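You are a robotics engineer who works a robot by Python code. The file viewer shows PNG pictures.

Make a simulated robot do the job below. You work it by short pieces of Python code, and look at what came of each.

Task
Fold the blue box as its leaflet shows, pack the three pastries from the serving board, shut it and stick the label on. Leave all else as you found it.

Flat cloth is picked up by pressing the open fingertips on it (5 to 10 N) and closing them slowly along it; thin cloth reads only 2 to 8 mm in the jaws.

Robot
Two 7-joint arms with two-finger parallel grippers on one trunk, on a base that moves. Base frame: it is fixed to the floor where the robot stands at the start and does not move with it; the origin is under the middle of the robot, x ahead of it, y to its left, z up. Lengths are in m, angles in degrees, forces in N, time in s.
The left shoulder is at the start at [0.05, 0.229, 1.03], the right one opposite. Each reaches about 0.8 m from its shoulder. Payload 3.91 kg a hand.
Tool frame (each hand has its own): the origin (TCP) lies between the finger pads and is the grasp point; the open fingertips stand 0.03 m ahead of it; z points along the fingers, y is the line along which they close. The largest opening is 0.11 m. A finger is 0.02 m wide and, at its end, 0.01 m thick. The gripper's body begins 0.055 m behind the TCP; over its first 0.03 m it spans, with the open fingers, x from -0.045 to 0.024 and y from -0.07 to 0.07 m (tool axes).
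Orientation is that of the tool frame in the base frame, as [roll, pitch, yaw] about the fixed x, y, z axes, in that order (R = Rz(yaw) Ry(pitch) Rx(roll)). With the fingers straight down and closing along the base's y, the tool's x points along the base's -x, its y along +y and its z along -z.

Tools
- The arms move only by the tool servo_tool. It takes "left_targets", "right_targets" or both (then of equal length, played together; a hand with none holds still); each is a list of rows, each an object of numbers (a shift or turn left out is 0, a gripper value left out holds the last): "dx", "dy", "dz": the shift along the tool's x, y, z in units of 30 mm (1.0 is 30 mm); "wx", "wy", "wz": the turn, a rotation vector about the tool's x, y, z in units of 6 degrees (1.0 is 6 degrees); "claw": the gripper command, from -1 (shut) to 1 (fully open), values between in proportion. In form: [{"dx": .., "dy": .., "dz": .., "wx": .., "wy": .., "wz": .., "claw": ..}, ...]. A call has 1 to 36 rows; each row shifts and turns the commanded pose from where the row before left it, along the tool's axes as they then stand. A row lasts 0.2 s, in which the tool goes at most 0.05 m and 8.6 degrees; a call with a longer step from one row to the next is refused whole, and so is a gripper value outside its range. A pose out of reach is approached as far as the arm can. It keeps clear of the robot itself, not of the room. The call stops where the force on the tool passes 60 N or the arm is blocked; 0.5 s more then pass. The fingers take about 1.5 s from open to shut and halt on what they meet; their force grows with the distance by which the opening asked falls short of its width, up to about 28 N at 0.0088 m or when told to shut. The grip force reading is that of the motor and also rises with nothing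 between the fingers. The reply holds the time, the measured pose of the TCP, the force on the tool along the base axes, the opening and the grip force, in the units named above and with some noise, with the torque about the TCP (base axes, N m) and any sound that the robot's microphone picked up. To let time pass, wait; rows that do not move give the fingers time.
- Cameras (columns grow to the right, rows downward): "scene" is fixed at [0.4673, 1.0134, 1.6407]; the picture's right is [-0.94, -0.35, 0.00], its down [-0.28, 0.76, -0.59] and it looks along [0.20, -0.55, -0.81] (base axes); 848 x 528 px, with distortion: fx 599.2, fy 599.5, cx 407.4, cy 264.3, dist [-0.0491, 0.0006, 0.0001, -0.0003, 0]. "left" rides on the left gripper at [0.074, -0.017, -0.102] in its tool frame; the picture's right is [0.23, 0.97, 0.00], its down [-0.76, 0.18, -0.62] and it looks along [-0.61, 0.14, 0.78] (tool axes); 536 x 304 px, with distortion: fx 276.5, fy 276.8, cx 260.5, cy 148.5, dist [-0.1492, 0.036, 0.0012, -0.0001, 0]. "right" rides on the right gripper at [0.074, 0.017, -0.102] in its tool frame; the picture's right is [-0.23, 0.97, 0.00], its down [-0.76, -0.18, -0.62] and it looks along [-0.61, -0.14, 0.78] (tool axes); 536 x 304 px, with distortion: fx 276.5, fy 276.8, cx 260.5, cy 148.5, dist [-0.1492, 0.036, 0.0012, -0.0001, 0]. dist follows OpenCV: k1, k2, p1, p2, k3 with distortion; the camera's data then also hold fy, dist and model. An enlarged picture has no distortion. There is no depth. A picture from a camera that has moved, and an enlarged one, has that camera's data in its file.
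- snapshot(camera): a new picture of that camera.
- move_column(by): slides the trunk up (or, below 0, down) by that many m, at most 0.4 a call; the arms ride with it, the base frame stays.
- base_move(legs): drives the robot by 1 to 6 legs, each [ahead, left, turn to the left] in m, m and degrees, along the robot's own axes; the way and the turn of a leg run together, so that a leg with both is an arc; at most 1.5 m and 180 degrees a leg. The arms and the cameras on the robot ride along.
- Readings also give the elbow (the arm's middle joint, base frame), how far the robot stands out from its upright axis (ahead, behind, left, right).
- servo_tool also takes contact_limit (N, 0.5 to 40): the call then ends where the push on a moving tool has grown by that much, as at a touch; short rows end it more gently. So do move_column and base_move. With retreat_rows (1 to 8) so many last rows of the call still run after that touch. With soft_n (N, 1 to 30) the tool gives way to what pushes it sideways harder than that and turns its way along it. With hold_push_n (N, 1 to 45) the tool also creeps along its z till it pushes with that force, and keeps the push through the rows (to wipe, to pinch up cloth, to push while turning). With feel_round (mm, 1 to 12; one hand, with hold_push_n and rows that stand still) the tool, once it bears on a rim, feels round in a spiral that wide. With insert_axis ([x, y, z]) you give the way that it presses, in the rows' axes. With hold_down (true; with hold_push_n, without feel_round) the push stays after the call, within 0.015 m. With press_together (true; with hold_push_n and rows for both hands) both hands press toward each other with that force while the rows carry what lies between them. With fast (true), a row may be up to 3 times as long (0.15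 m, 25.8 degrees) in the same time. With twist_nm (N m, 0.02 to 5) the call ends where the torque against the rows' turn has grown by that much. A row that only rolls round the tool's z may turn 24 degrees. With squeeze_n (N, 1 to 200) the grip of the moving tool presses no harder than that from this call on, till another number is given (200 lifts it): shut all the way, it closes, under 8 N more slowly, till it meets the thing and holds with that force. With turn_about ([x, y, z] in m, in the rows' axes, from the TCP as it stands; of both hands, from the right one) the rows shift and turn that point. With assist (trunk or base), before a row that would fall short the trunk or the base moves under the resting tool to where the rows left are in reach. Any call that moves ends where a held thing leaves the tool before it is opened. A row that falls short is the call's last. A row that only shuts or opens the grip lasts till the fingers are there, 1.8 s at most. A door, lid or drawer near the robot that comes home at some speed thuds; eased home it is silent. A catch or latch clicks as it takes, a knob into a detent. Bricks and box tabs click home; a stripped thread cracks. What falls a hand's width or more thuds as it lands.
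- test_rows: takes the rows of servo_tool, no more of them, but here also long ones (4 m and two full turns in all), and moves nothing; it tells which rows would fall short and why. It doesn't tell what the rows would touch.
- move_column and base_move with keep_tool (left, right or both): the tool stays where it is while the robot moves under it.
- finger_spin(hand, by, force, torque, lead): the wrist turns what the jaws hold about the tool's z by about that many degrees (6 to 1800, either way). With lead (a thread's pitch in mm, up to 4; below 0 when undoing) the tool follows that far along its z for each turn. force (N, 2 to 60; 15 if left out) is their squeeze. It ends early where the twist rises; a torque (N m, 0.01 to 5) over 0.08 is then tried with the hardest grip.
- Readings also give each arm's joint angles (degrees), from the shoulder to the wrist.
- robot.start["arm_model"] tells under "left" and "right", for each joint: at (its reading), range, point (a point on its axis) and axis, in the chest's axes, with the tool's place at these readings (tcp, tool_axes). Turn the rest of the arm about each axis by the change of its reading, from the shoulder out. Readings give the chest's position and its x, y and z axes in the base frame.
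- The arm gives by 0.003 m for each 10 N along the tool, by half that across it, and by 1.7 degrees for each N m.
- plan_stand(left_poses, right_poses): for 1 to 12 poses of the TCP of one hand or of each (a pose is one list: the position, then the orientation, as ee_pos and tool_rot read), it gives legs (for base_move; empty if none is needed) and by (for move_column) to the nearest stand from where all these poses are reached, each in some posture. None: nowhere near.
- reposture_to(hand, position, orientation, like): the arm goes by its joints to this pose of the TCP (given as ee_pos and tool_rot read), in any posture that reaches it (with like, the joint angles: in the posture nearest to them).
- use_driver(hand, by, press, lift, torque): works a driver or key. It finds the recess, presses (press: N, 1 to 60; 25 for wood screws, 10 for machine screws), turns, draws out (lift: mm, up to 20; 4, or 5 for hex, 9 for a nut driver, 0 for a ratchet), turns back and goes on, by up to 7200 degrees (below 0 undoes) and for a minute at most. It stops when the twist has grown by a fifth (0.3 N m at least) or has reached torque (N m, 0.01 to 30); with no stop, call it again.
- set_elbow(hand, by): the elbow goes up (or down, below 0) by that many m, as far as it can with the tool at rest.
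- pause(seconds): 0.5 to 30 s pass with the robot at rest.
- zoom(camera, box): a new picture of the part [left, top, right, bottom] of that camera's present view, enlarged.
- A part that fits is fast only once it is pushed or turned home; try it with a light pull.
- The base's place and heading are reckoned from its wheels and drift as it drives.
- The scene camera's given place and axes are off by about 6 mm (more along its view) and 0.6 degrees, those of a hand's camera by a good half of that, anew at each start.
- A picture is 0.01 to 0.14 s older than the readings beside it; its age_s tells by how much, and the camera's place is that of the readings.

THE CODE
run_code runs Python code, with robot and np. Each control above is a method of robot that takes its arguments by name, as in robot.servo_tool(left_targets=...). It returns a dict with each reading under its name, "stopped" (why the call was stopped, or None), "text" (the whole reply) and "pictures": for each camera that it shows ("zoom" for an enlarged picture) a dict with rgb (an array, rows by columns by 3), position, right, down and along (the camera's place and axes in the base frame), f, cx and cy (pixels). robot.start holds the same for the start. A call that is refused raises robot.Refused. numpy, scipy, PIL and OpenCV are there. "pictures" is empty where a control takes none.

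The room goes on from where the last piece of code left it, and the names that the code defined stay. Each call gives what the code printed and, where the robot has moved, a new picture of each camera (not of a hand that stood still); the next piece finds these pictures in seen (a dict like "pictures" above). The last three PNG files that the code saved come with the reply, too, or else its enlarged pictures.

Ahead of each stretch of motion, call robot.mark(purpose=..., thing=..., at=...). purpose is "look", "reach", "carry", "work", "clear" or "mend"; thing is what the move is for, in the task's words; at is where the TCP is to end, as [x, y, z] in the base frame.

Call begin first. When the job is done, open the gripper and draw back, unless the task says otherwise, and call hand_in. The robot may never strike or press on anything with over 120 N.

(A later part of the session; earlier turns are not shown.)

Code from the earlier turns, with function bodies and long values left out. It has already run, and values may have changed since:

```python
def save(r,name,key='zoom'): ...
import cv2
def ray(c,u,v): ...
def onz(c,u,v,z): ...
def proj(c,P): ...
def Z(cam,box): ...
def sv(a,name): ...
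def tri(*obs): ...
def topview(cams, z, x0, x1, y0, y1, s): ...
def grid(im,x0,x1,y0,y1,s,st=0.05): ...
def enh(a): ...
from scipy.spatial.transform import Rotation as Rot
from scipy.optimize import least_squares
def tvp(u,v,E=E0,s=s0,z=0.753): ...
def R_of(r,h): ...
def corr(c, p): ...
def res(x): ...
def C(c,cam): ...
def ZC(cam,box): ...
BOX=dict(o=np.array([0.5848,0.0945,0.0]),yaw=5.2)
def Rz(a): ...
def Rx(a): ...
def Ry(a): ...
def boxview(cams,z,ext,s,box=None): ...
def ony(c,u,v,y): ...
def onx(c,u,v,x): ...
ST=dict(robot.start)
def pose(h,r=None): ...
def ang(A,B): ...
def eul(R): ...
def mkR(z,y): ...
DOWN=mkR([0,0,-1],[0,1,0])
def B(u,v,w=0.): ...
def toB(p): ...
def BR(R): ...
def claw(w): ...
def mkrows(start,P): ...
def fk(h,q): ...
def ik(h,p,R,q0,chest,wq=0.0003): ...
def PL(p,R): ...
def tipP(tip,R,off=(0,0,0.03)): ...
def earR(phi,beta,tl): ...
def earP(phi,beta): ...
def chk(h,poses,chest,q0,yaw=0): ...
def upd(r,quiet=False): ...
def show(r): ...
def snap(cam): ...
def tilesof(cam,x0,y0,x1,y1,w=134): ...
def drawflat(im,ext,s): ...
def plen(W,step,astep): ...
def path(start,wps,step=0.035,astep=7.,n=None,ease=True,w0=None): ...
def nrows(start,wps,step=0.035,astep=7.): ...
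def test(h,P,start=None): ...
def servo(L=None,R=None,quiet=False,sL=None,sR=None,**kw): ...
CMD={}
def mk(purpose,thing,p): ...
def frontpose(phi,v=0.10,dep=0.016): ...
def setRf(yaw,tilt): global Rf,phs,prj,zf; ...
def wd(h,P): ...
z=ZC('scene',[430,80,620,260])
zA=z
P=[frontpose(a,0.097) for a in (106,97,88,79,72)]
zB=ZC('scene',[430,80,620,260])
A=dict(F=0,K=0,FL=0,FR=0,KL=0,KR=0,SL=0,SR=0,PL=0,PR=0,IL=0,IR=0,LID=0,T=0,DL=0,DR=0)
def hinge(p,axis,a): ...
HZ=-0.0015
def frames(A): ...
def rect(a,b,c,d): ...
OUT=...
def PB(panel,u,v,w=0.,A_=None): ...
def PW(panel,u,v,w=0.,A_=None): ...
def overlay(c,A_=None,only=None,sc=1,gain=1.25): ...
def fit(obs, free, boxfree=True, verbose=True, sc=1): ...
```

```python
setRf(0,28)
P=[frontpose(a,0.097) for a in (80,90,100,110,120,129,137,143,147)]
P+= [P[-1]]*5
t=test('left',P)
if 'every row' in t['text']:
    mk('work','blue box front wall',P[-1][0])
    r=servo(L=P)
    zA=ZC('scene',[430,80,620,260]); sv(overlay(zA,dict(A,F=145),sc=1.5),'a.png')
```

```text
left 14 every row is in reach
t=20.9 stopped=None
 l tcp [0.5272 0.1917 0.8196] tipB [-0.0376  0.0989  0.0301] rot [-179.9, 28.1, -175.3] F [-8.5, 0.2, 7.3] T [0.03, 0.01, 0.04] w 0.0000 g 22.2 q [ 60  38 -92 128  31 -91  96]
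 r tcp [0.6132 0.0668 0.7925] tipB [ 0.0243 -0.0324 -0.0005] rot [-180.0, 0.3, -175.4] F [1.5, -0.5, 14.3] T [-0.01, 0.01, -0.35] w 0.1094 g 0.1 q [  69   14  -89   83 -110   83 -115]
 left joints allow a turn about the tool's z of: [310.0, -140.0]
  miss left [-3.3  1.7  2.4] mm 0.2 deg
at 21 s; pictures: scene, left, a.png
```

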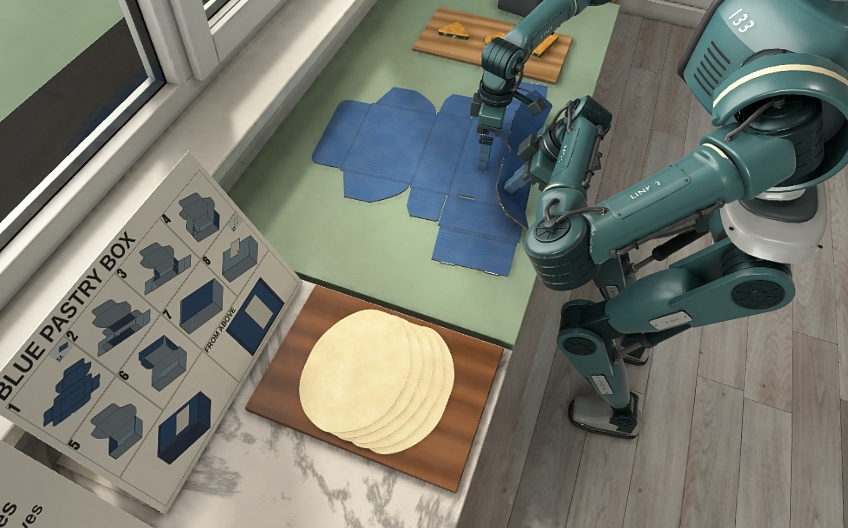

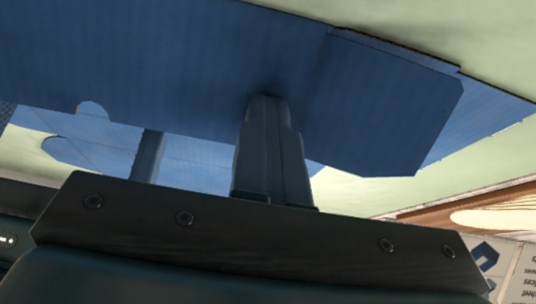

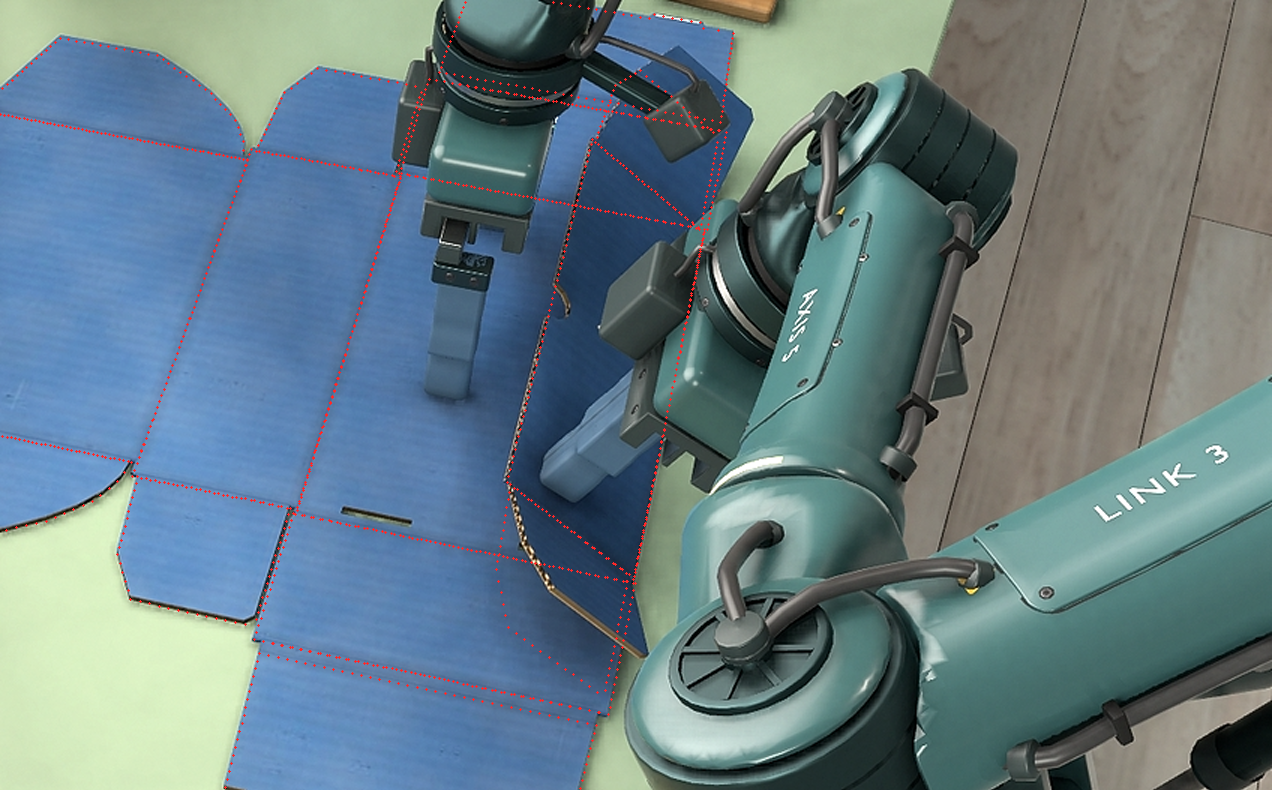

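```python
P=[frontpose(a,0.097) for a in (142,133,122,111,100,90,81)]
R3=BR(Ry(-14)@DOWN); R4=BR(Ry(-4)@DOWN)
P+=path(P[-1],[(tipP(B(-0.113,0.105,0.075),R3),R3),(tipP(B(-0.10,0.125,0.105),R4),R4)],step=.022)
t=test('left',P)
if 'every row' in t['text']:
    mk('clear','blue box front wall',P[-1][0])
    r=servo(L=P)
    zB=ZC('scene',[430,80,620,260]); sv(overlay(zB,dict(A,F=80),sc=1.5),'a.png')
```

```text
left 12 every row is in reach
t=23.8 stopped=None
 l tcp [0.4781 0.2122 0.8953] tipB [-0.097   0.1233  0.1024] rot [179.9, 3.8, -175.3] F [-0.3, 0.6, 0.8] T [0.03, 0.02, -0.01] w 0.0000 g 22.0 q [  65   43  -74  133   71 -101   90]
 r tcp [0.6133 0.0668 0.7925] tipB [ 0.0244 -0.0324 -0.0005] rot [-180.0, 0.2, -175.3] F [0.1, -0.7, 13.4] T [0.04, 0.04, -0.33] w 0.1094 g 0.1 q [  69   14  -89   83 -110   84 -115]
 left joints allow a turn about the tool's z of: [260.0, -80.0]
  miss left [ 3.2 -1.5 -2.6] mm 0.3 deg
at 24 s; pictures: scene, left, a.png
```

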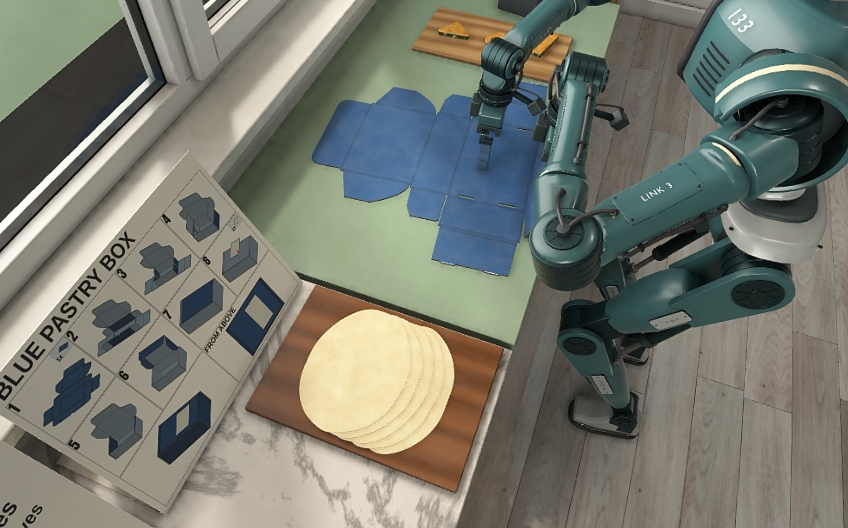

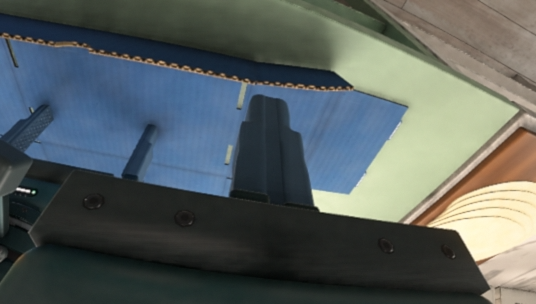

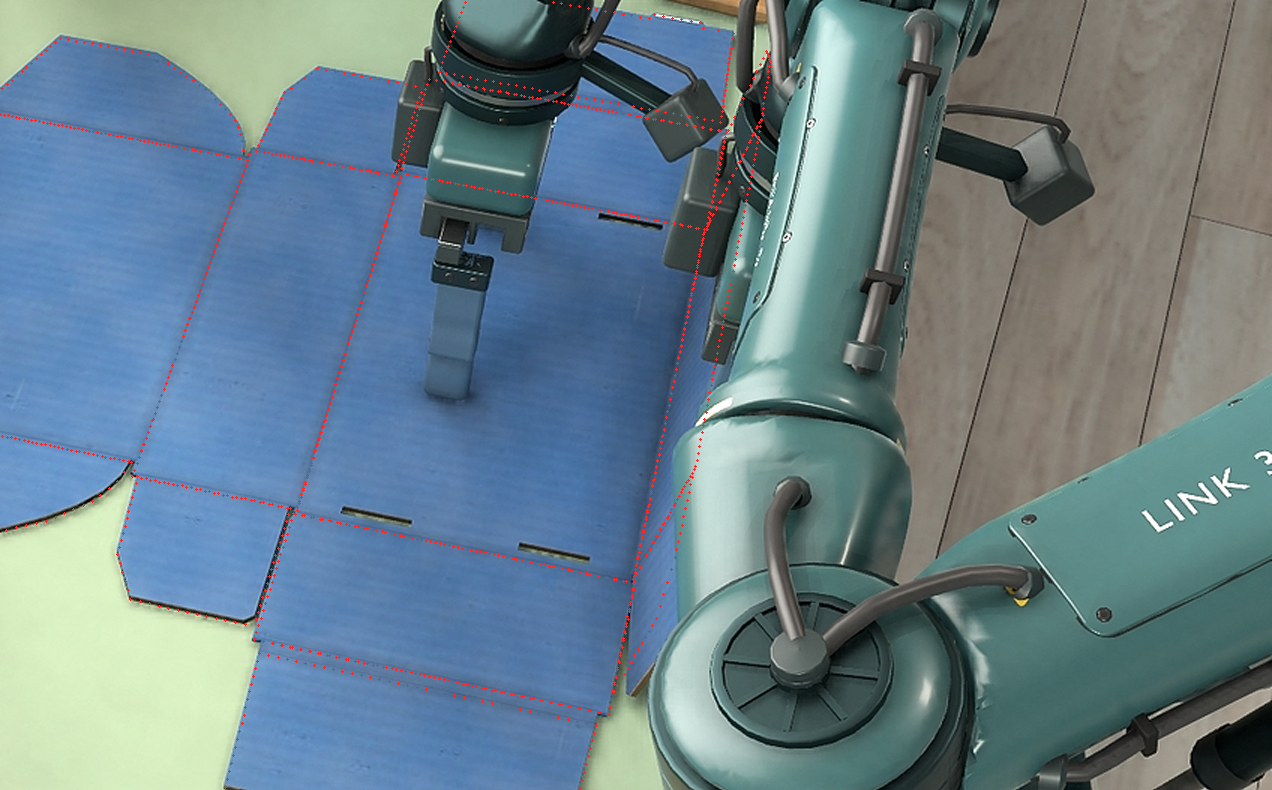

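```python
c=ZC('left',[40,20,420,200]); A['F']=75
sv(overlay(c,sc=2.5,only=['base','F','FL','SL','IL']),'a.png')
```

```text
at 24 s; pictures: a.png
```

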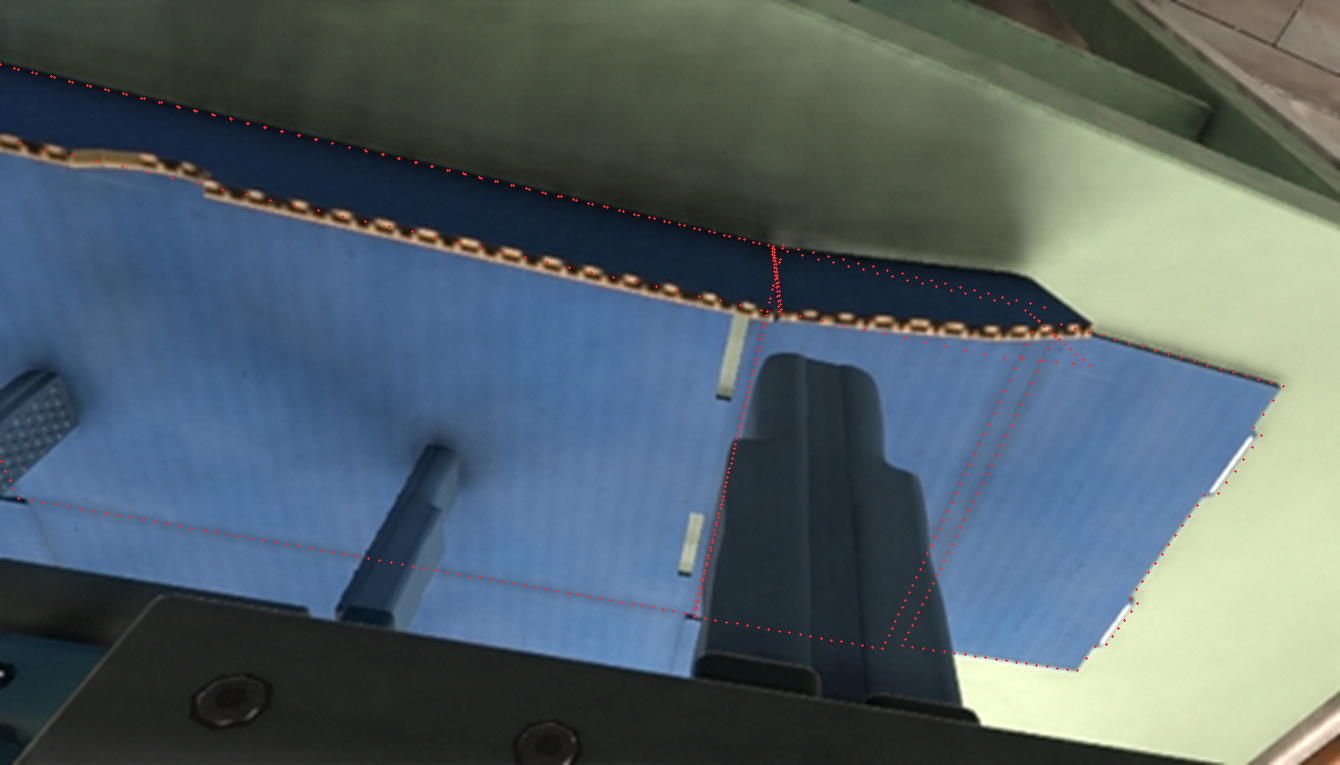

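```python
A.update(F=75,FL=-7,FR=-7)
def gpose(phi,beta,psi=0,rg=0.045,dg=0.06,tl=0,shift=(0,0,0)):
    # TCP on the left back ear; phi wall angle to the floor panel, beta ear angle, psi box tipped on its front edge
    T=hinge((-.078,0,-.003),(0,-1,0),psi)@frames(dict(A,K=phi,KL=beta))['KL']
    q=(T@np.array([.077+rg,.1175+dg,HZ,1]))[:3]+np.array(shift)
    R=T[:3,:3]@Rz(-tl)@mkR([0,-1,0],[0,0,-1])
    return (B(*q),BR(R))
print(gpose(0,90)[1])
qL=np.array(ST['left_joint angles']); ch=np.array(ST['chest position'])
G=[gpose(0,80),gpose(0,40),gpose(20,32,5),gpose(45,20,14),gpose(70,8,22),gpose(100,0,25),gpose(125,-8,25),gpose(150,-14,25)]
chk('left',G,ch,qL)
def low(P):
    pts=[[0.074+a,-0.017+b,-0.102+c] for a in(-.018,.018) for b in (-.018,.018) for c in(-.018,.018)]
    bd=[[x,y,z] for x in(-.024,.024) for y in(-.07,.07) for z in(-.055,-.085)]+[[-.048,y,z] for y in(-.04,.04) for z in(-.075,-.14)]
    return [(round(min((e[0]+e[1]@p)[2] for p in pts)-.76,3),round(min((e[0]+e[1]@p)[2] for p in bd)-.76,3)) for e in P]
print(low(G))
PG=path(pose('left'),G,astep=8.4,step=.048); print(len(PG))
r=robot.test_rows(left_targets=mkrows(pose('left'),G)); print(r['text'])
```

```text
[[-0.9969 -0.079   0.    ]
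 [-0.079   0.9969 -0.    ]
 [ 0.     -0.     -1.    ]]
  err 0.0mm 0.0deg q [ 65  31 -71  76  75 -82  45] elbow [0.46 0.45 1.02] wrist [0.7  0.27 1.01]
  err 0.0mm 0.0deg q [ 44  37 -47  67 103 -71  10] elbow [0.39 0.49 0.96] wrist [0.68 0.41 0.92]
  err 0.0mm 0.0deg q [ 29  44 -35  83 107 -56 -10] elbow [0.33 0.51 0.94] wrist [0.62 0.43 0.91]
  err 0.0mm 0.0deg q [ 14  38 -16  87 117 -58 -53] elbow [0.28 0.49 0.89] wrist [0.58 0.45 0.88]
  err 0.0mm 0.0deg q [ 13  32  -9  81 123 -75 -91] elbow [0.29 0.47 0.88] wrist [0.59 0.46 0.86]
  err 0.0mm 0.0deg q [  14   30   -7   79  120  -85 -124] elbow [0.29 0.46 0.87] wrist [0.59 0.47 0.86]
  err 0.0mm 0.0deg q [  15   30   -7   81  114  -88 -146] elbow [0.3  0.46 0.88] wrist [0.6  0.46 0.88]
  err 0.0mm 0.0deg q [  12   31   -6   87  107  -85 -167] elbow [0.28 0.47 0.87] wrist [0.58 0.46 0.89]
[(np.float64(0.143), np.float64(0.103)), (np.float64(0.093), np.float64(0.022)), (np.float64(0.064), np.float64(0.025)), (np.float64(0.024), np.float64(0.043)), (np.float64(0.01), np.float64(0.077)), (np.float64(0.008), np.float64(0.044)), (np.float64(0.031), np.float64(0.031)), (np.float64(0.064), np.float64(0.029))]
33
every row is in reach
at 24 s; pictures: scene
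```

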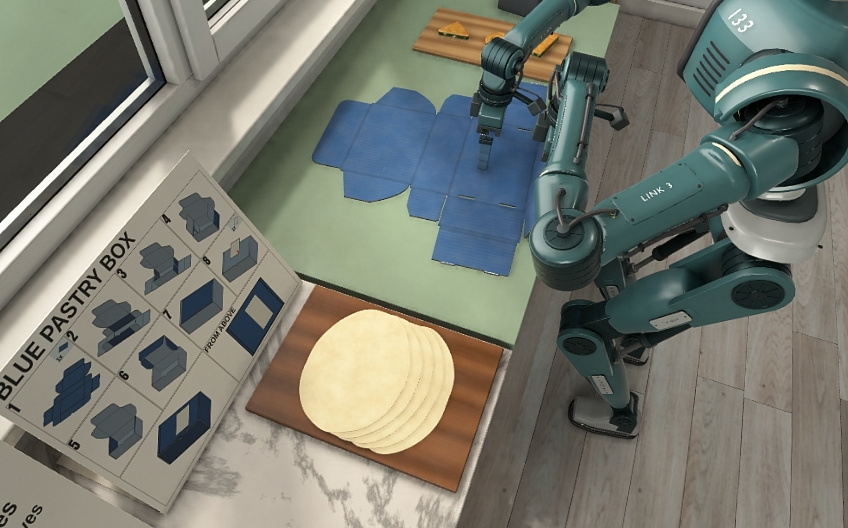

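```python
CMDOK={'left':False,'right':False}
def cur(h):
    m=pose(h)
    if CMDOK[h] and h in CMD and np.linalg.norm(CMD[h][0]-m[0])<0.015: return CMD[h]
    return m
def go(L=None,R=None,check=True,**kw):
    if check:
        for h,P in(('left',L),('right',R)):
            if P is not None:
                t=robot.test_rows(**{h+'_targets':mkrows(cur(h),P)})
                if 'every row' not in t['text']: raise RuntimeError(t['text'])
    r=servo(L=L,R=R,sL=cur('left'),sR=cur('right'),**kw)
    for h,P in(('left',L),('right',R)):
        if P is not None: CMDOK[h]=(r['stopped'] is None) and not any(k in kw for k in('hold_push_n','soft_n'))
    return r
Re=BR(Rx(-5)@DOWN); PADO=(0,0.045,0.03)
tg=(tipP(B(0.113,0.1945,0.006),Re,PADO),Re,0.09)
P=path(cur('left'),[(tipP(B(0.02,0.145,0.10),Re),Re,0.09),(tg[0]+[-0.008,0,0.035],Re,0.09),tg])
mk('reach','blue box left back ear',tg[0])
r=go(L=P)
c=ZC('left',[230,40,470,220]); sv(overlay(c,sc=2,only=['KL','K','SL','DL']),'a.png')
c=ZC('scene',[380,150,490,235]); sv(overlay(c,only=['KL','K','SL','DL']),'b.png')
```

```text
t=26.0 stopped=None
 l tcp [0.6889 0.2586 0.802 ] tipB [0.1148 0.1501 0.0091] rot [-174.8, 0.1, -175.7] F [0.5, 0.1, -0.5] T [-0.01, 0.0, 0.01] w 0.0900 g 0.0 q [ 64  33 -74  78  73 -82  46]
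 r tcp [0.6133 0.0668 0.7925] tipB [ 0.0243 -0.0324 -0.0005] rot [-180.0, 0.1, -175.3] F [0.1, 0.5, 12.8] T [0.06, 0.02, -0.34] w 0.1096 g 0.0 q [  69   14  -89   83 -110   84 -115]
 left joints allow a turn about the tool's z of: [220.0, -130.0]
  miss left [ 1.7  0.7 -0.8] mm 0.3 deg
at 26 s; pictures: scene, left, a.png, b.png
```

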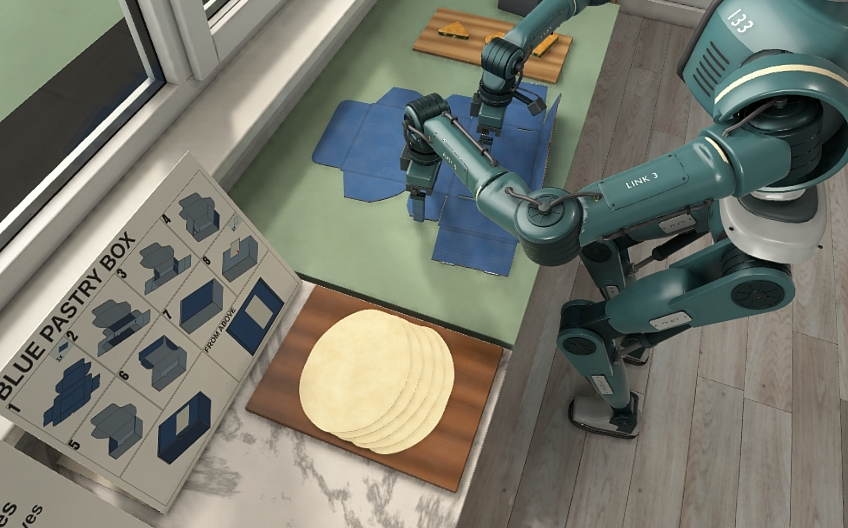

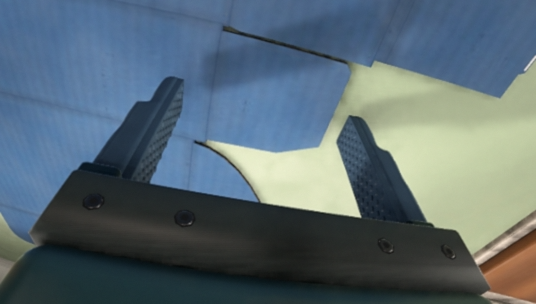

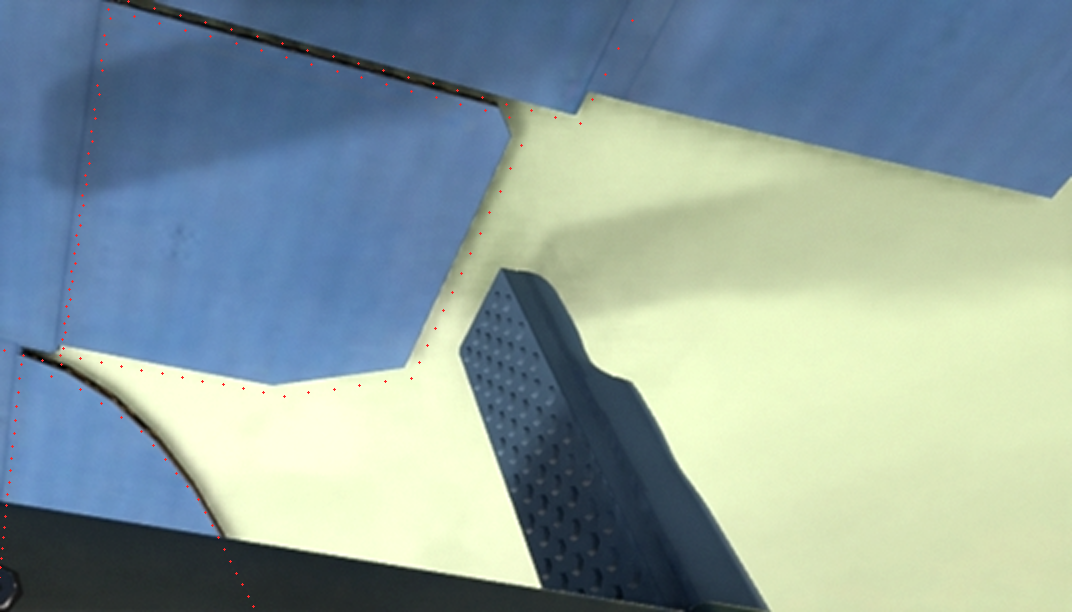

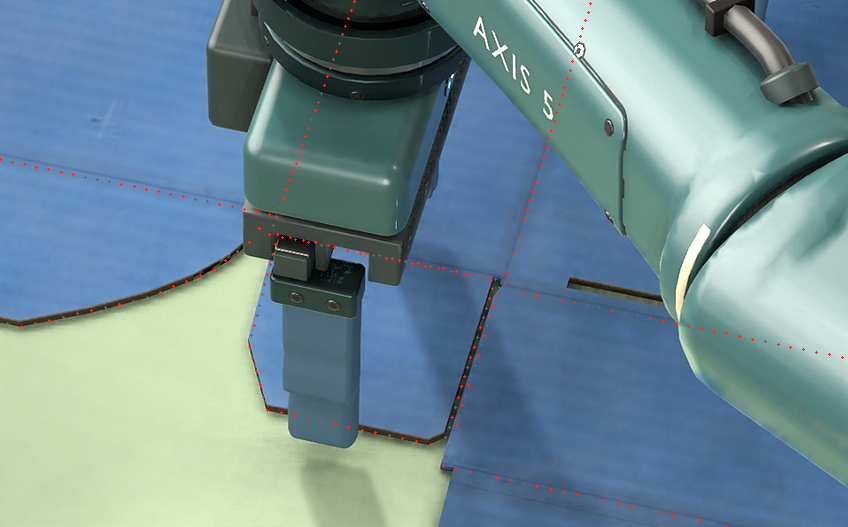

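```python
p,R=cur('left')
P=[(p+[0,0,-d],R) for d in (0.004,0.0062,0.0072,0.008,0.0088,0.0096,0.0104,0.0112,0.012)]
mk('reach','blue box left back ear',p+[0,0,-0.009])
r=go(L=P,contact_limit=1.8)
def pad(h,sg=1,dz=0.03):
    p,R=pose(h); return toB(p+R@[0,sg*ST[h+'_width']/2,dz])
print('pad',pad('left'))
```

```text
t=27.7 stopped=stopped in row 6 (left hand): the force on the tool changed by as much as was asked; the commanded pose now lies on the row's line, as far along as the tool got
 l tcp [0.687  0.2599 0.7941] tipB [0.113  0.1516 0.0012] rot [-174.9, 0.1, -175.6] F [0.2, 0.4, 0.7] T [-0.05, 0.01, 0.04] w 0.0900 g 0.2 q [ 64  33 -75  77  72 -82  46]
 r tcp [0.6133 0.0668 0.7925] tipB [ 0.0244 -0.0324 -0.0005] rot [-180.0, 0.2, -175.3] F [0.9, -1.0, 13.3] T [0.02, 0.01, -0.31] w 0.1096 g 0.0 q [  69   14  -89   83 -110   84 -115]
 left joints allow a turn about the tool's z of: [220.0, -130.0] | stopped in row 6 (left hand): the force on the tool changed by as much as was asked; the commanded pose now lies on the row's line, as far along as the tool got
  miss left [-0.2  2.   3.3] mm 0.2 deg
pad [ 0.1131  0.1965 -0.0028]
at 28 s; pictures: scene, left
```

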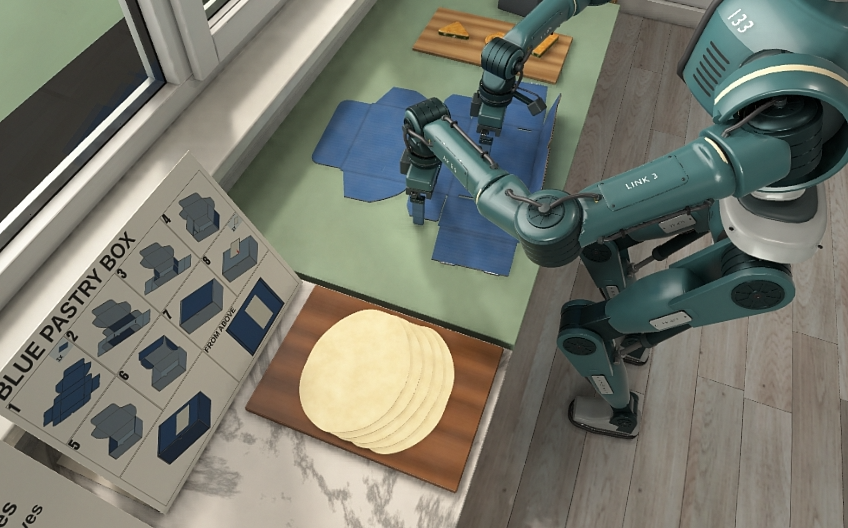

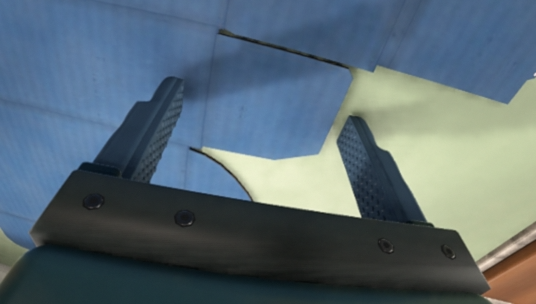

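```python
p,R=cur('left'); vv=Rz(BOX['yaw'])[:,1]; uu_=Rz(BOX['yaw'])[:,0]
q=p-vv*0.006+[0,0,-0.0003]
P=[(p-vv*0.003+[0,0,-0.0002],R),(q,R),(q,R,0.05),(q,R),(q,R),(q,R)]
mk('work','blue box left back ear',q)
r=go(L=P,squeeze_n=2.5); print('pad',pad('left'))
c=ZC('left',[280,60,420,190]); sv(overlay(c,sc=2,only=['KL']),'a.png')
```

```text
t=34.1 stopped=None
 l tcp [0.6864 0.2535 0.7946] tipB [0.112  0.1455 0.0017] rot [-175.2, 0.2, -175.6] F [-0.4, 2.8, 2.4] T [0.17, 0.03, -0.01] w 0.0870 g 1.5 q [ 64  32 -75  76  72 -82  46]
 r tcp [0.6133 0.0668 0.7925] tipB [ 0.0244 -0.0324 -0.0005] rot [-180.0, 0.2, -175.3] F [0.6, -0.7, 13.5] T [0.02, 0.01, -0.3] w 0.1096 g 0.1 q [  69   14  -89   83 -110   84 -115]
 left joints allow a turn about the tool's z of: [220.0, -130.0]
  miss left [-1.1 -0.4  0.8] mm 0.3 deg
pad [ 0.1121  0.1888 -0.0019]
at 35 s; pictures: scene, left, a.png
```

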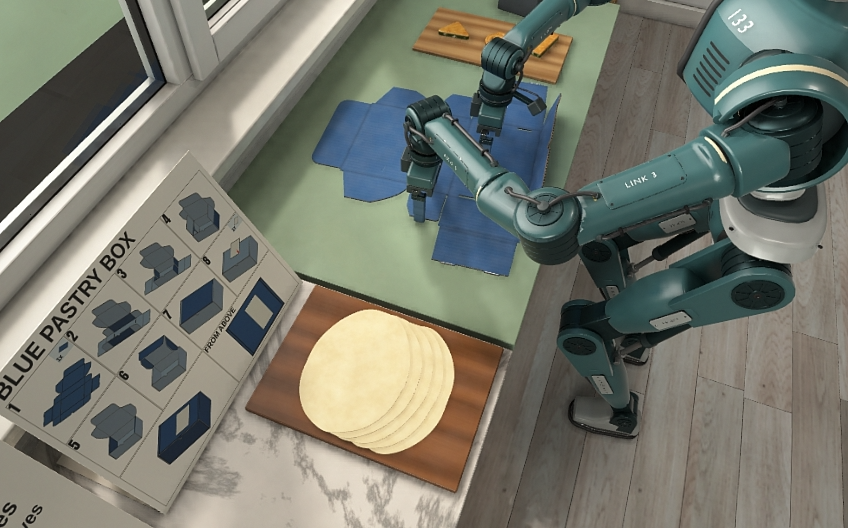

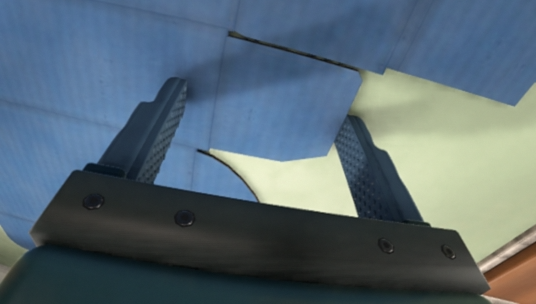

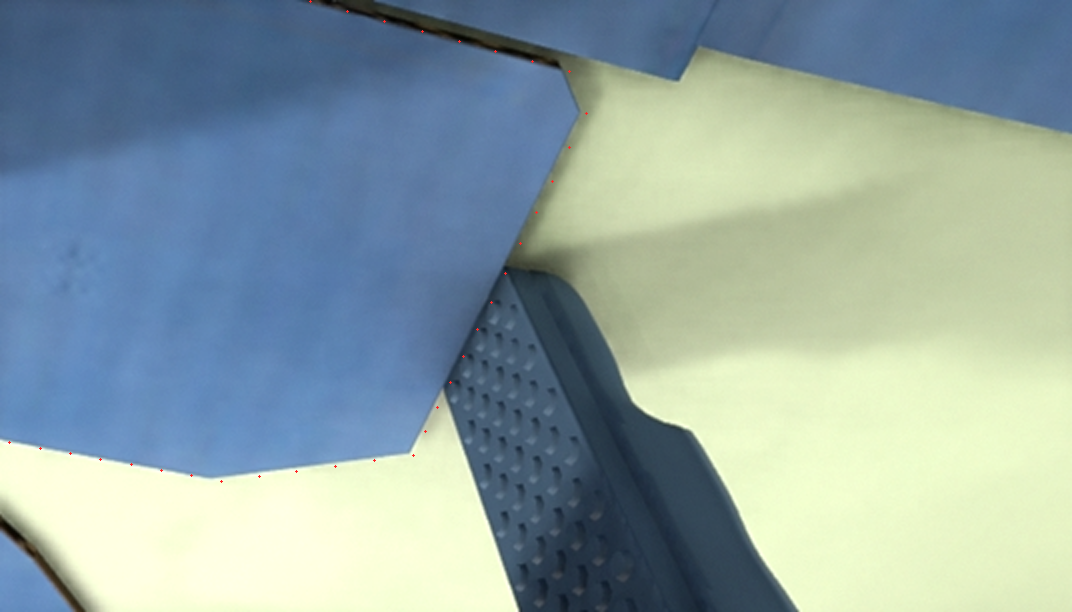

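```python
PO=(0,0.0435,0.03)
p,R=cur('left'); q0=toB(p+R@PO); print(q0)
def earlift(a,lean):
    Rr=BR(Rx(-lean)@DOWN); rad=q0[1]-0.1175
    return (tipP(B(q0[0],0.1175+rad*np.cos(np.radians(a)),q0[2]+rad*np.sin(np.radians(a))),Rr,PO),Rr)
P=[earlift(a,5+a*0.22) for a in (2,6,11,17,24,31,38,45,52,59,65,69,71)]
mk('work','blue box left back ear',P[-1][0])
r=go(L=P,squeeze_n=3.5); print('pad',pad('left'))
c=ZC('left',[200,30,440,210]); sv(overlay(c,dict(A,KL=70),sc=2,only=['KL']),'a.png')
c=ZC('scene',[380,150,490,235]); sv(overlay(c,dict(A,KL=70),only=['KL','K','SL','DL']),'b.png')
```

```text
[ 0.1131  0.189  -0.0029]
t=39.8 stopped=None
 l tcp [0.6905 0.2149 0.8721] tipB [0.113  0.0986 0.081 ] rot [-159.3, 0.1, -175.2] F [-0.2, -0.9, 0.7] T [0.02, 0.0, -0.04] w 0.0554 g 0.2 q [ 64  34 -65  82  82 -81  46]
 r tcp [0.6132 0.0667 0.7925] tipB [ 0.0243 -0.0324 -0.0005] rot [179.9, 0.2, -175.1] F [-0.1, -0.6, 13.1] T [0.01, 0.03, -0.26] w 0.1096 g 0.0 q [  69   14  -89   83 -110   84 -115]
 left joints allow a turn about the tool's z of: [210.0, -130.0]
  miss left [-0.1 -1.5  1.1] mm 0.3 deg
pad [0.1129 0.1245 0.0712]
at 40 s; pictures: scene, left, a.png, b.png
```

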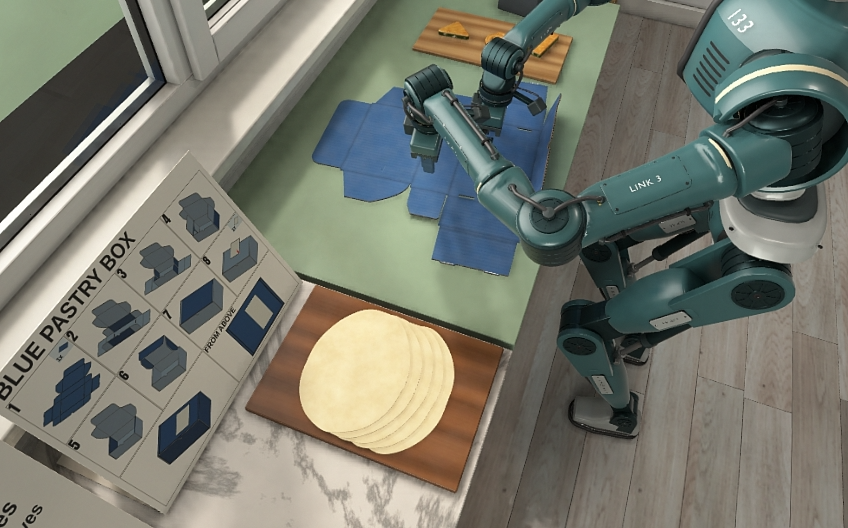

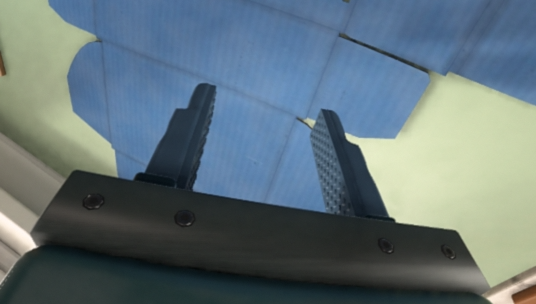

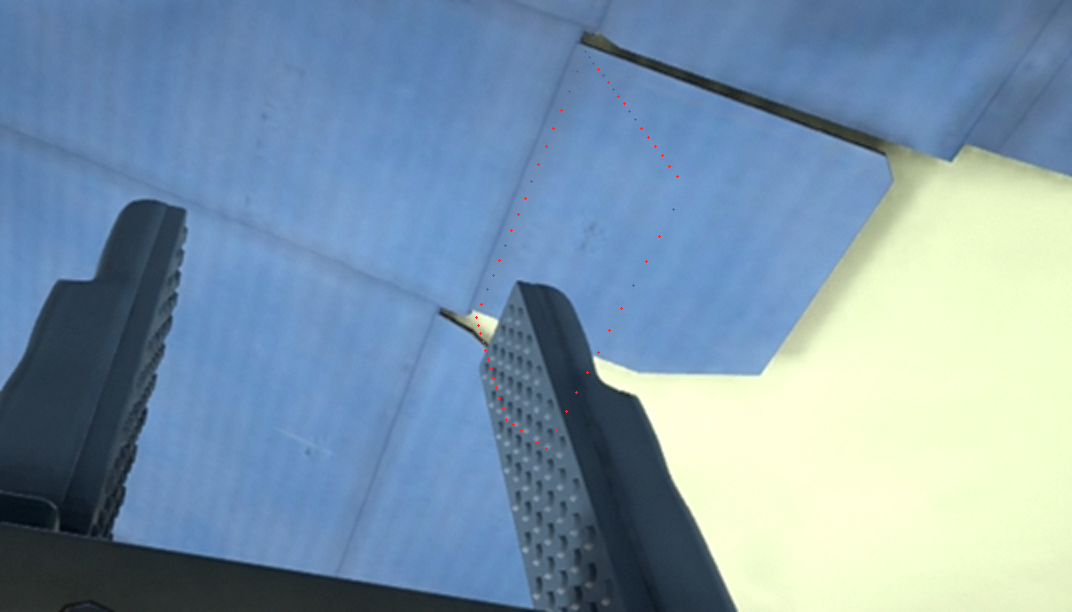

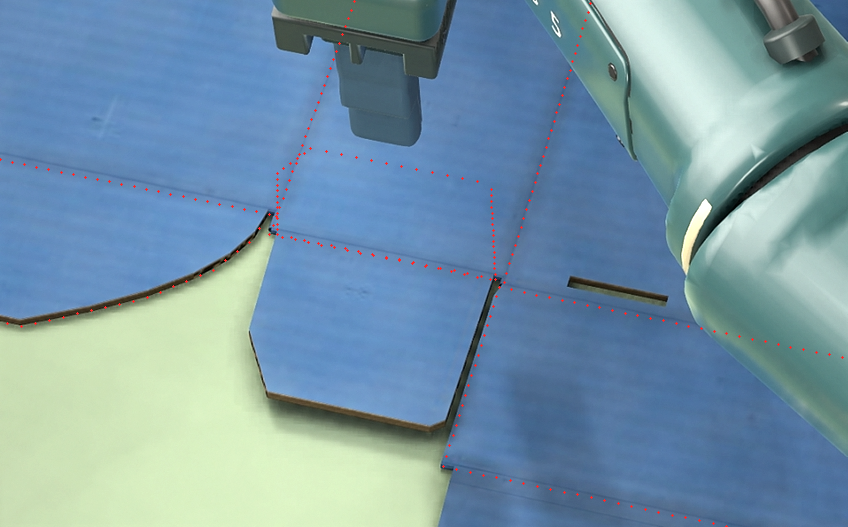

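```python
A['KL']=5
fit([(c,(267,396),'KL',(.136,.19,HZ)),(c,(432,429),'KL',(.084,.19,HZ)),(c,(250,331),'KL',(.1485,.166,0)),(c,(18,322),'DL',(.220,.1775,HZ)),(c,(570,278),'base',(.057,.112,0)),(c,(668,297),'base',(.025,.112,0)),(c,(442,466),'SL',(.078,.1975,HZ))],['KL'])
print(PB('KL',.11,.19,-.003))
sv(overlay(c,only=['KL','K','SL','DL']),'b.png')
```

```text
box [0.5858 0.0972 0.    ] 4.2 {'KL': np.float64(4.7)} res mm [ 0.  -0.4 -0.6  0.3 -0.3  0.1  1.   0.5 -0.1 -0.2 -0.1  0.2  0.  -0.3]
[0.11   0.1899 0.0029]
at 40 s; pictures: b.png
```

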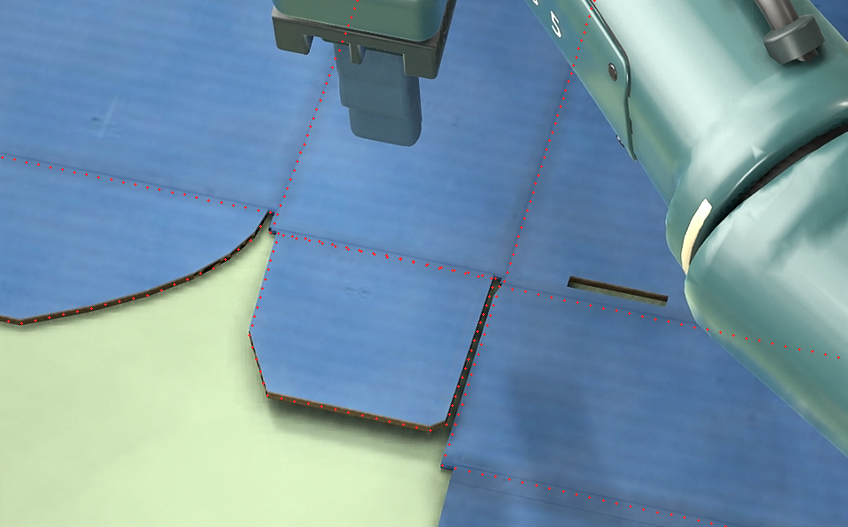

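```python
def under_ear(phi,lean,e,w,u=0.120,back=0.,pn='KL',ve=.1895):
    Rb=Rx(-lean)@DOWN; cor=PB(pn,u,ve,-.003,dict(A,**{pn:phi}))
    return (tipP(B(*(cor+Rb[:,2]*e+Rb[:,1]*back)),BR(Rb),(0,w/2,0.03)),BR(Rb),w)
k0a=under_ear(4.7,14,0.004,0.06,back=0.007); k0=under_ear(4.7,14,0.004,0.06,back=0.001)
k0a=(k0a[0]+[0,0,0.0025],k0a[1],0.06)
P=path(cur('left'),[(k0a[0]+vv*0.002+[0,0,0.022],k0a[1],0.06),k0a],step=.03)+[k0]
print([toB(e[0]+e[1]@[0,.03,.03]).round(4) for e in P])
mk('mend','blue box left back ear',k0[0])
r=go(L=P,squeeze_n=3.0); print('pad',pad('left'))
c=ZC('left',[240,50,420,190]); sv(overlay(c,sc=2,only=['KL']),'a.png')
```

```text
[array([0.1151, 0.149 , 0.0643]), array([0.1179, 0.1775, 0.0509]), array([0.1196, 0.1939, 0.0334]), array([0.1201, 0.197 , 0.0122]), array([ 0.12  ,  0.1952, -0.0002]), array([ 0.12  ,  0.1894, -0.0012])]
t=41.4 stopped=None
 l tcp [0.6924 0.2741 0.7982] tipB [0.1194 0.1615 0.0061] rot [-166.3, 0.1, -175.5] F [-2.6, 3.5, 4.9] T [0.23, 0.1, 0.02] w 0.0599 g 0.5 q [ 61  37 -70  76  78 -78  39]
 r tcp [0.6131 0.0667 0.7925] tipB [ 0.0252 -0.0324 -0.0005] rot [179.9, 0.3, -175.1] F [0.4, -1.2, 12.8] T [0.04, 0.02, -0.24] w 0.1096 g 0.0 q [  69   14  -89   83 -110   84 -115]
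 left joints allow a turn about the tool's z of: [210.0, -130.0]
  miss left [-0.8  1.   0.1] mm 0.4 deg
pad [ 0.1192  0.1906 -0.001 ]
at 41 s; pictures: scene, left, a.png
```

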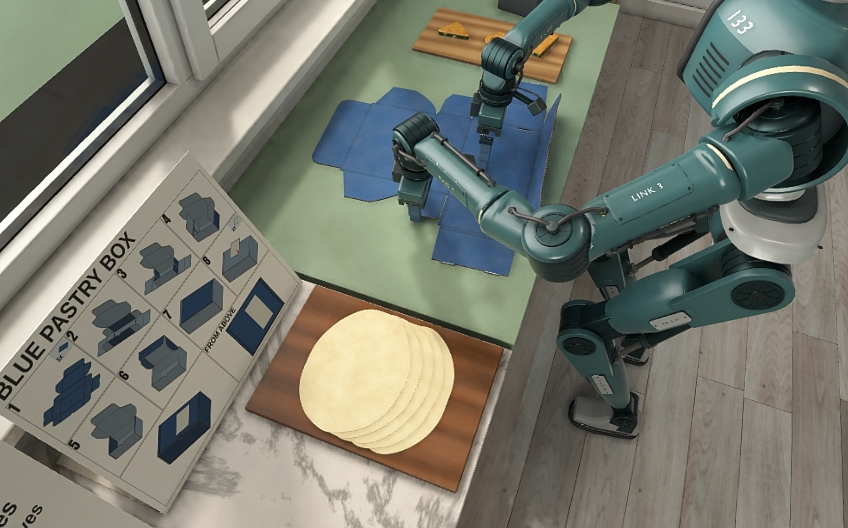

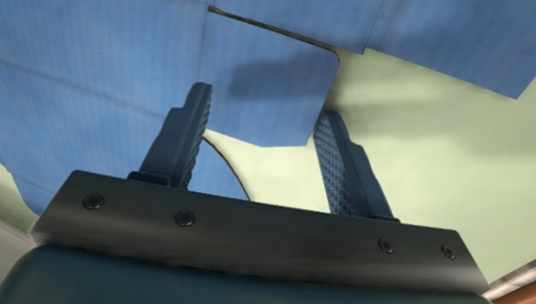

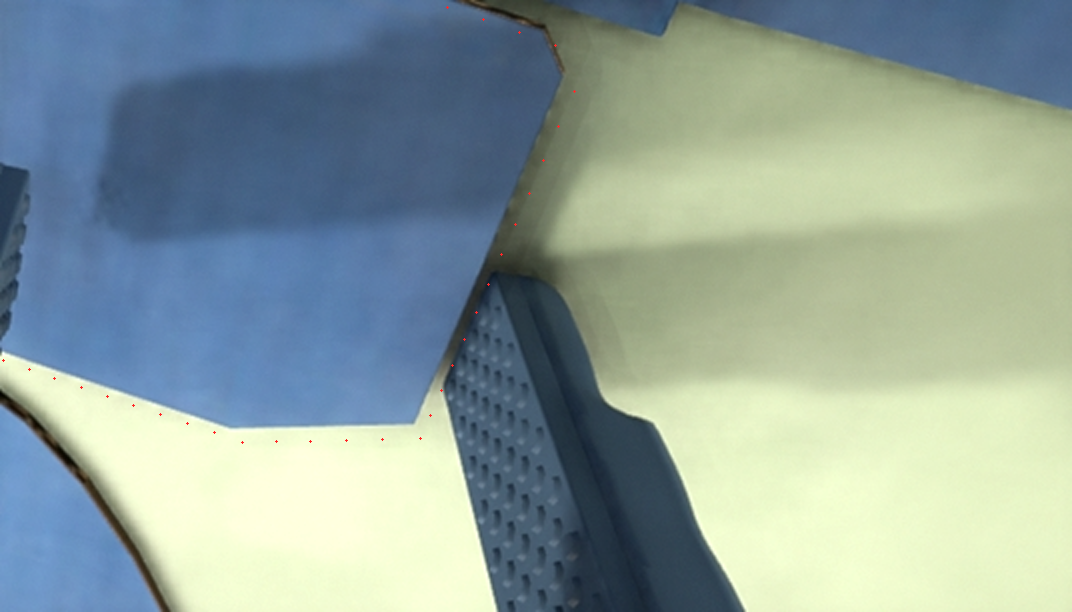

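```python
def ue(phi,lean,e,w,wc=None,back=0.): 
    k=under_ear(phi,lean,e,w,back=back,ve=.188); return (k[0],k[1],wc if wc is not None else w)
P=[ue(4.9,14,0.0037,0.06,0.048,back=0.0008),ue(5.0,14,0.0037,0.06,0.048,back=0.0001),ue(5.3,14.5,0.0037,0.06,0.048,back=0),
   ue(7.5,17,0.0037,0.06,0.048),ue(10,21,0.0037,0.06,0.048),ue(13,26,0.0038,0.06,0.048),ue(16,31,0.004,0.059,0.048),ue(18,36,0.005,0.056,0.048),ue(20,40,0.007,0.053,0.048),ue(22,43,0.009,0.05,0.048)]
mk('work','blue box left back ear',P[-1][0])
r=go(L=P,squeeze_n=3.0); print('pad',pad('left'))
c=ZC('left',[220,40,420,190]); sv(overlay(c,dict(A,KL=23),sc=2,only=['KL']),'a.png')
```

```text
t=43.8 stopped=None
 l tcp [0.6936 0.2834 0.8198] tipB [0.1212 0.1574 0.0348] rot [-137.1, -0.1, -175.6] F [-0.2, 1.8, 0.4] T [0.07, 0.04, -0.05] w 0.0472 g 0.9 q [ 50  42 -54  72 102 -70  17]
 r tcp [0.613  0.0665 0.7925] tipB [ 0.025  -0.0326 -0.0005] rot [179.9, 0.2, -175.0] F [-0.4, -0.8, 13.5] T [0.0, 0.02, -0.21] w 0.1099 g 0.1 q [  69   14  -89   83 -110   84 -115]
 left joints allow a turn about the tool's z of: [190.0, -160.0]
  miss left [ 1.3 -1.6  0.9] mm 0.2 deg
pad [0.1211 0.1747 0.0188]
at 44 s; pictures: scene, left, a.png
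```

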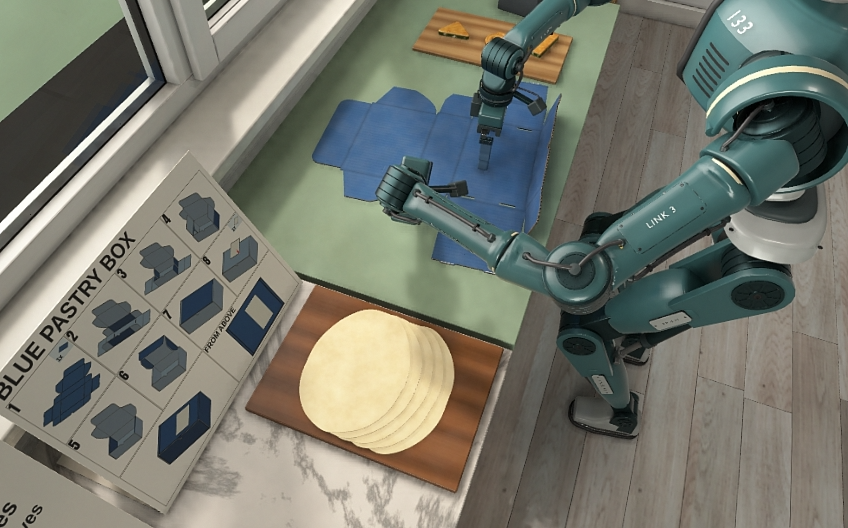

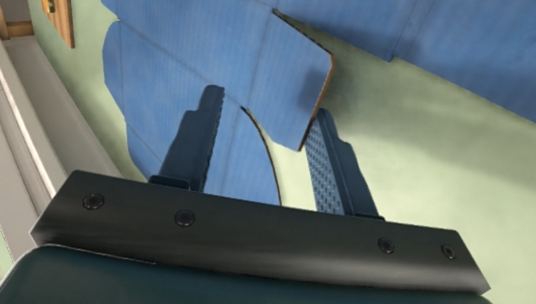

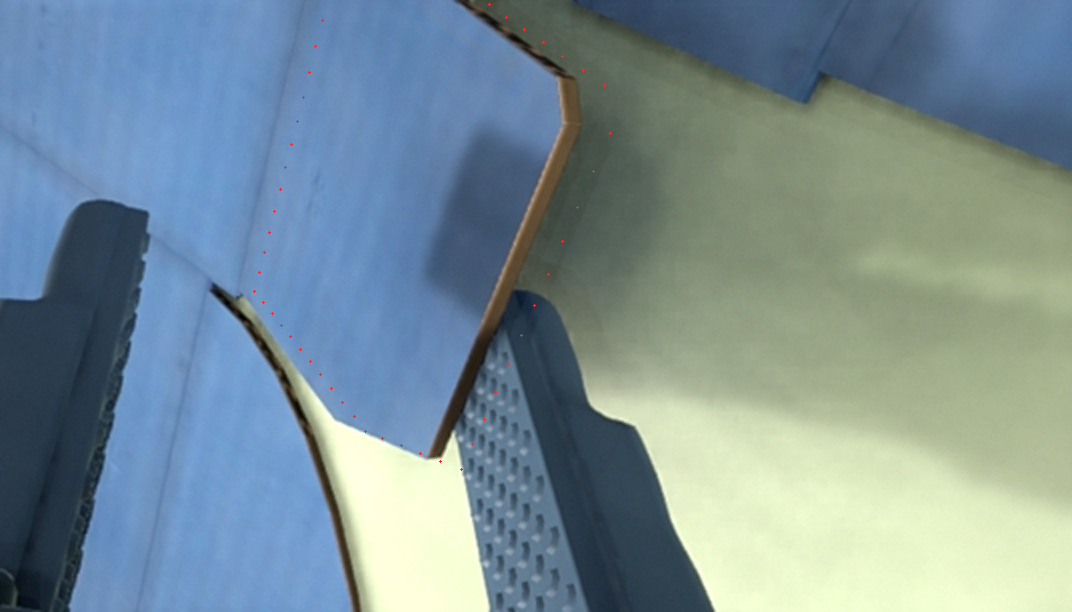

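```python
A['KL']=25
fit([(c,(243,293),'K',(.152,.1175,0)),(c,(808,101),'SL',(.078,.1975,0)),(c,(433,457),'KL',(.136,.19,HZ)),(c,(571,123),'KL',(.084,.19,HZ)),(c,(336,419),'KL',(.1485,.166,0)),(c,(211,287),'K',(.1545,.1095,0))],['KL'],sc=2)
print(pad('left'),PB('KL',.12,.19,-.003))
def ue2(phi,lean,e,w,wc): 
    k=under_ear(phi,lean,e,w,u=0.119,ve=.190); return (k[0],k[1],wc)
gp=gpose(0,43,rg=0.042,dg=0.062)
P=[ue2(27,45,0.016,0.046,0.040),ue2(30,46,0.022,0.040,0.032),ue2(33,47,0.028,0.032,0.024),ue2(36,47,0.034,0.024,0.016),ue2(39,47,0.039,0.016,0.008),(gp[0],gp[1],0.0),(gp[0],gp[1],0.0)]
print([toB(e[0]+e[1]@[0,w/2+.01,.03]).round(4) for e,w in zip(P,(.046,.04,.032,.024,.016,.008,.003))])
mk('reach','blue box left back ear',gp[0])
r=go(L=P,squeeze_n=200)
c=ZC('left',[150,30,420,200]); sv(overlay(c,dict(A,KL=43),sc=2,only=['KL']),'a.png')
```

```text
box [0.5875 0.0943 0.    ] 4.7 {'KL': np.float64(25.7)} res mm [-0.1 -0.4 -0.6 -0.7 -0.1  0.9 -0.  -0.1  0.3  1.4  0.5 -1. ]
[0.1211 0.1766 0.0188] [0.12   0.1835 0.0286]
[array([0.119 , 0.1785, 0.0117]), array([0.119 , 0.1722, 0.011 ]), array([0.119 , 0.1655, 0.0103]), array([0.119 , 0.159 , 0.0094]), array([0.119 , 0.1531, 0.009 ]), array([0.119 , 0.1505, 0.0101]), array([0.119 , 0.1487, 0.0119])]
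t=45.3 stopped=None
 l tcp [0.6937 0.2686 0.8054] tipB [0.1202 0.1431 0.0219] rot [-133.2, 0.1, -175.2] F [-2.3, 6.8, 2.6] T [0.09, -0.02, -0.12] w 0.0023 g 27.9 q [ 48  40 -53  70 104 -68  14]
 r tcp [0.6131 0.0665 0.7925] tipB [ 0.0233 -0.0298 -0.0005] rot [179.9, 0.2, -175.1] F [0.3, -2.2, 14.4] T [0.08, -0.02, -0.22] w 0.1096 g 0.0 q [  69   14  -89   83 -110   84 -116]
 left joints allow a turn about the tool's z of: [180.0, -160.0]
  miss left [0.9 2.2 1.6] mm 0.2 deg
at 45 s; pictures: scene, left, a.png
```

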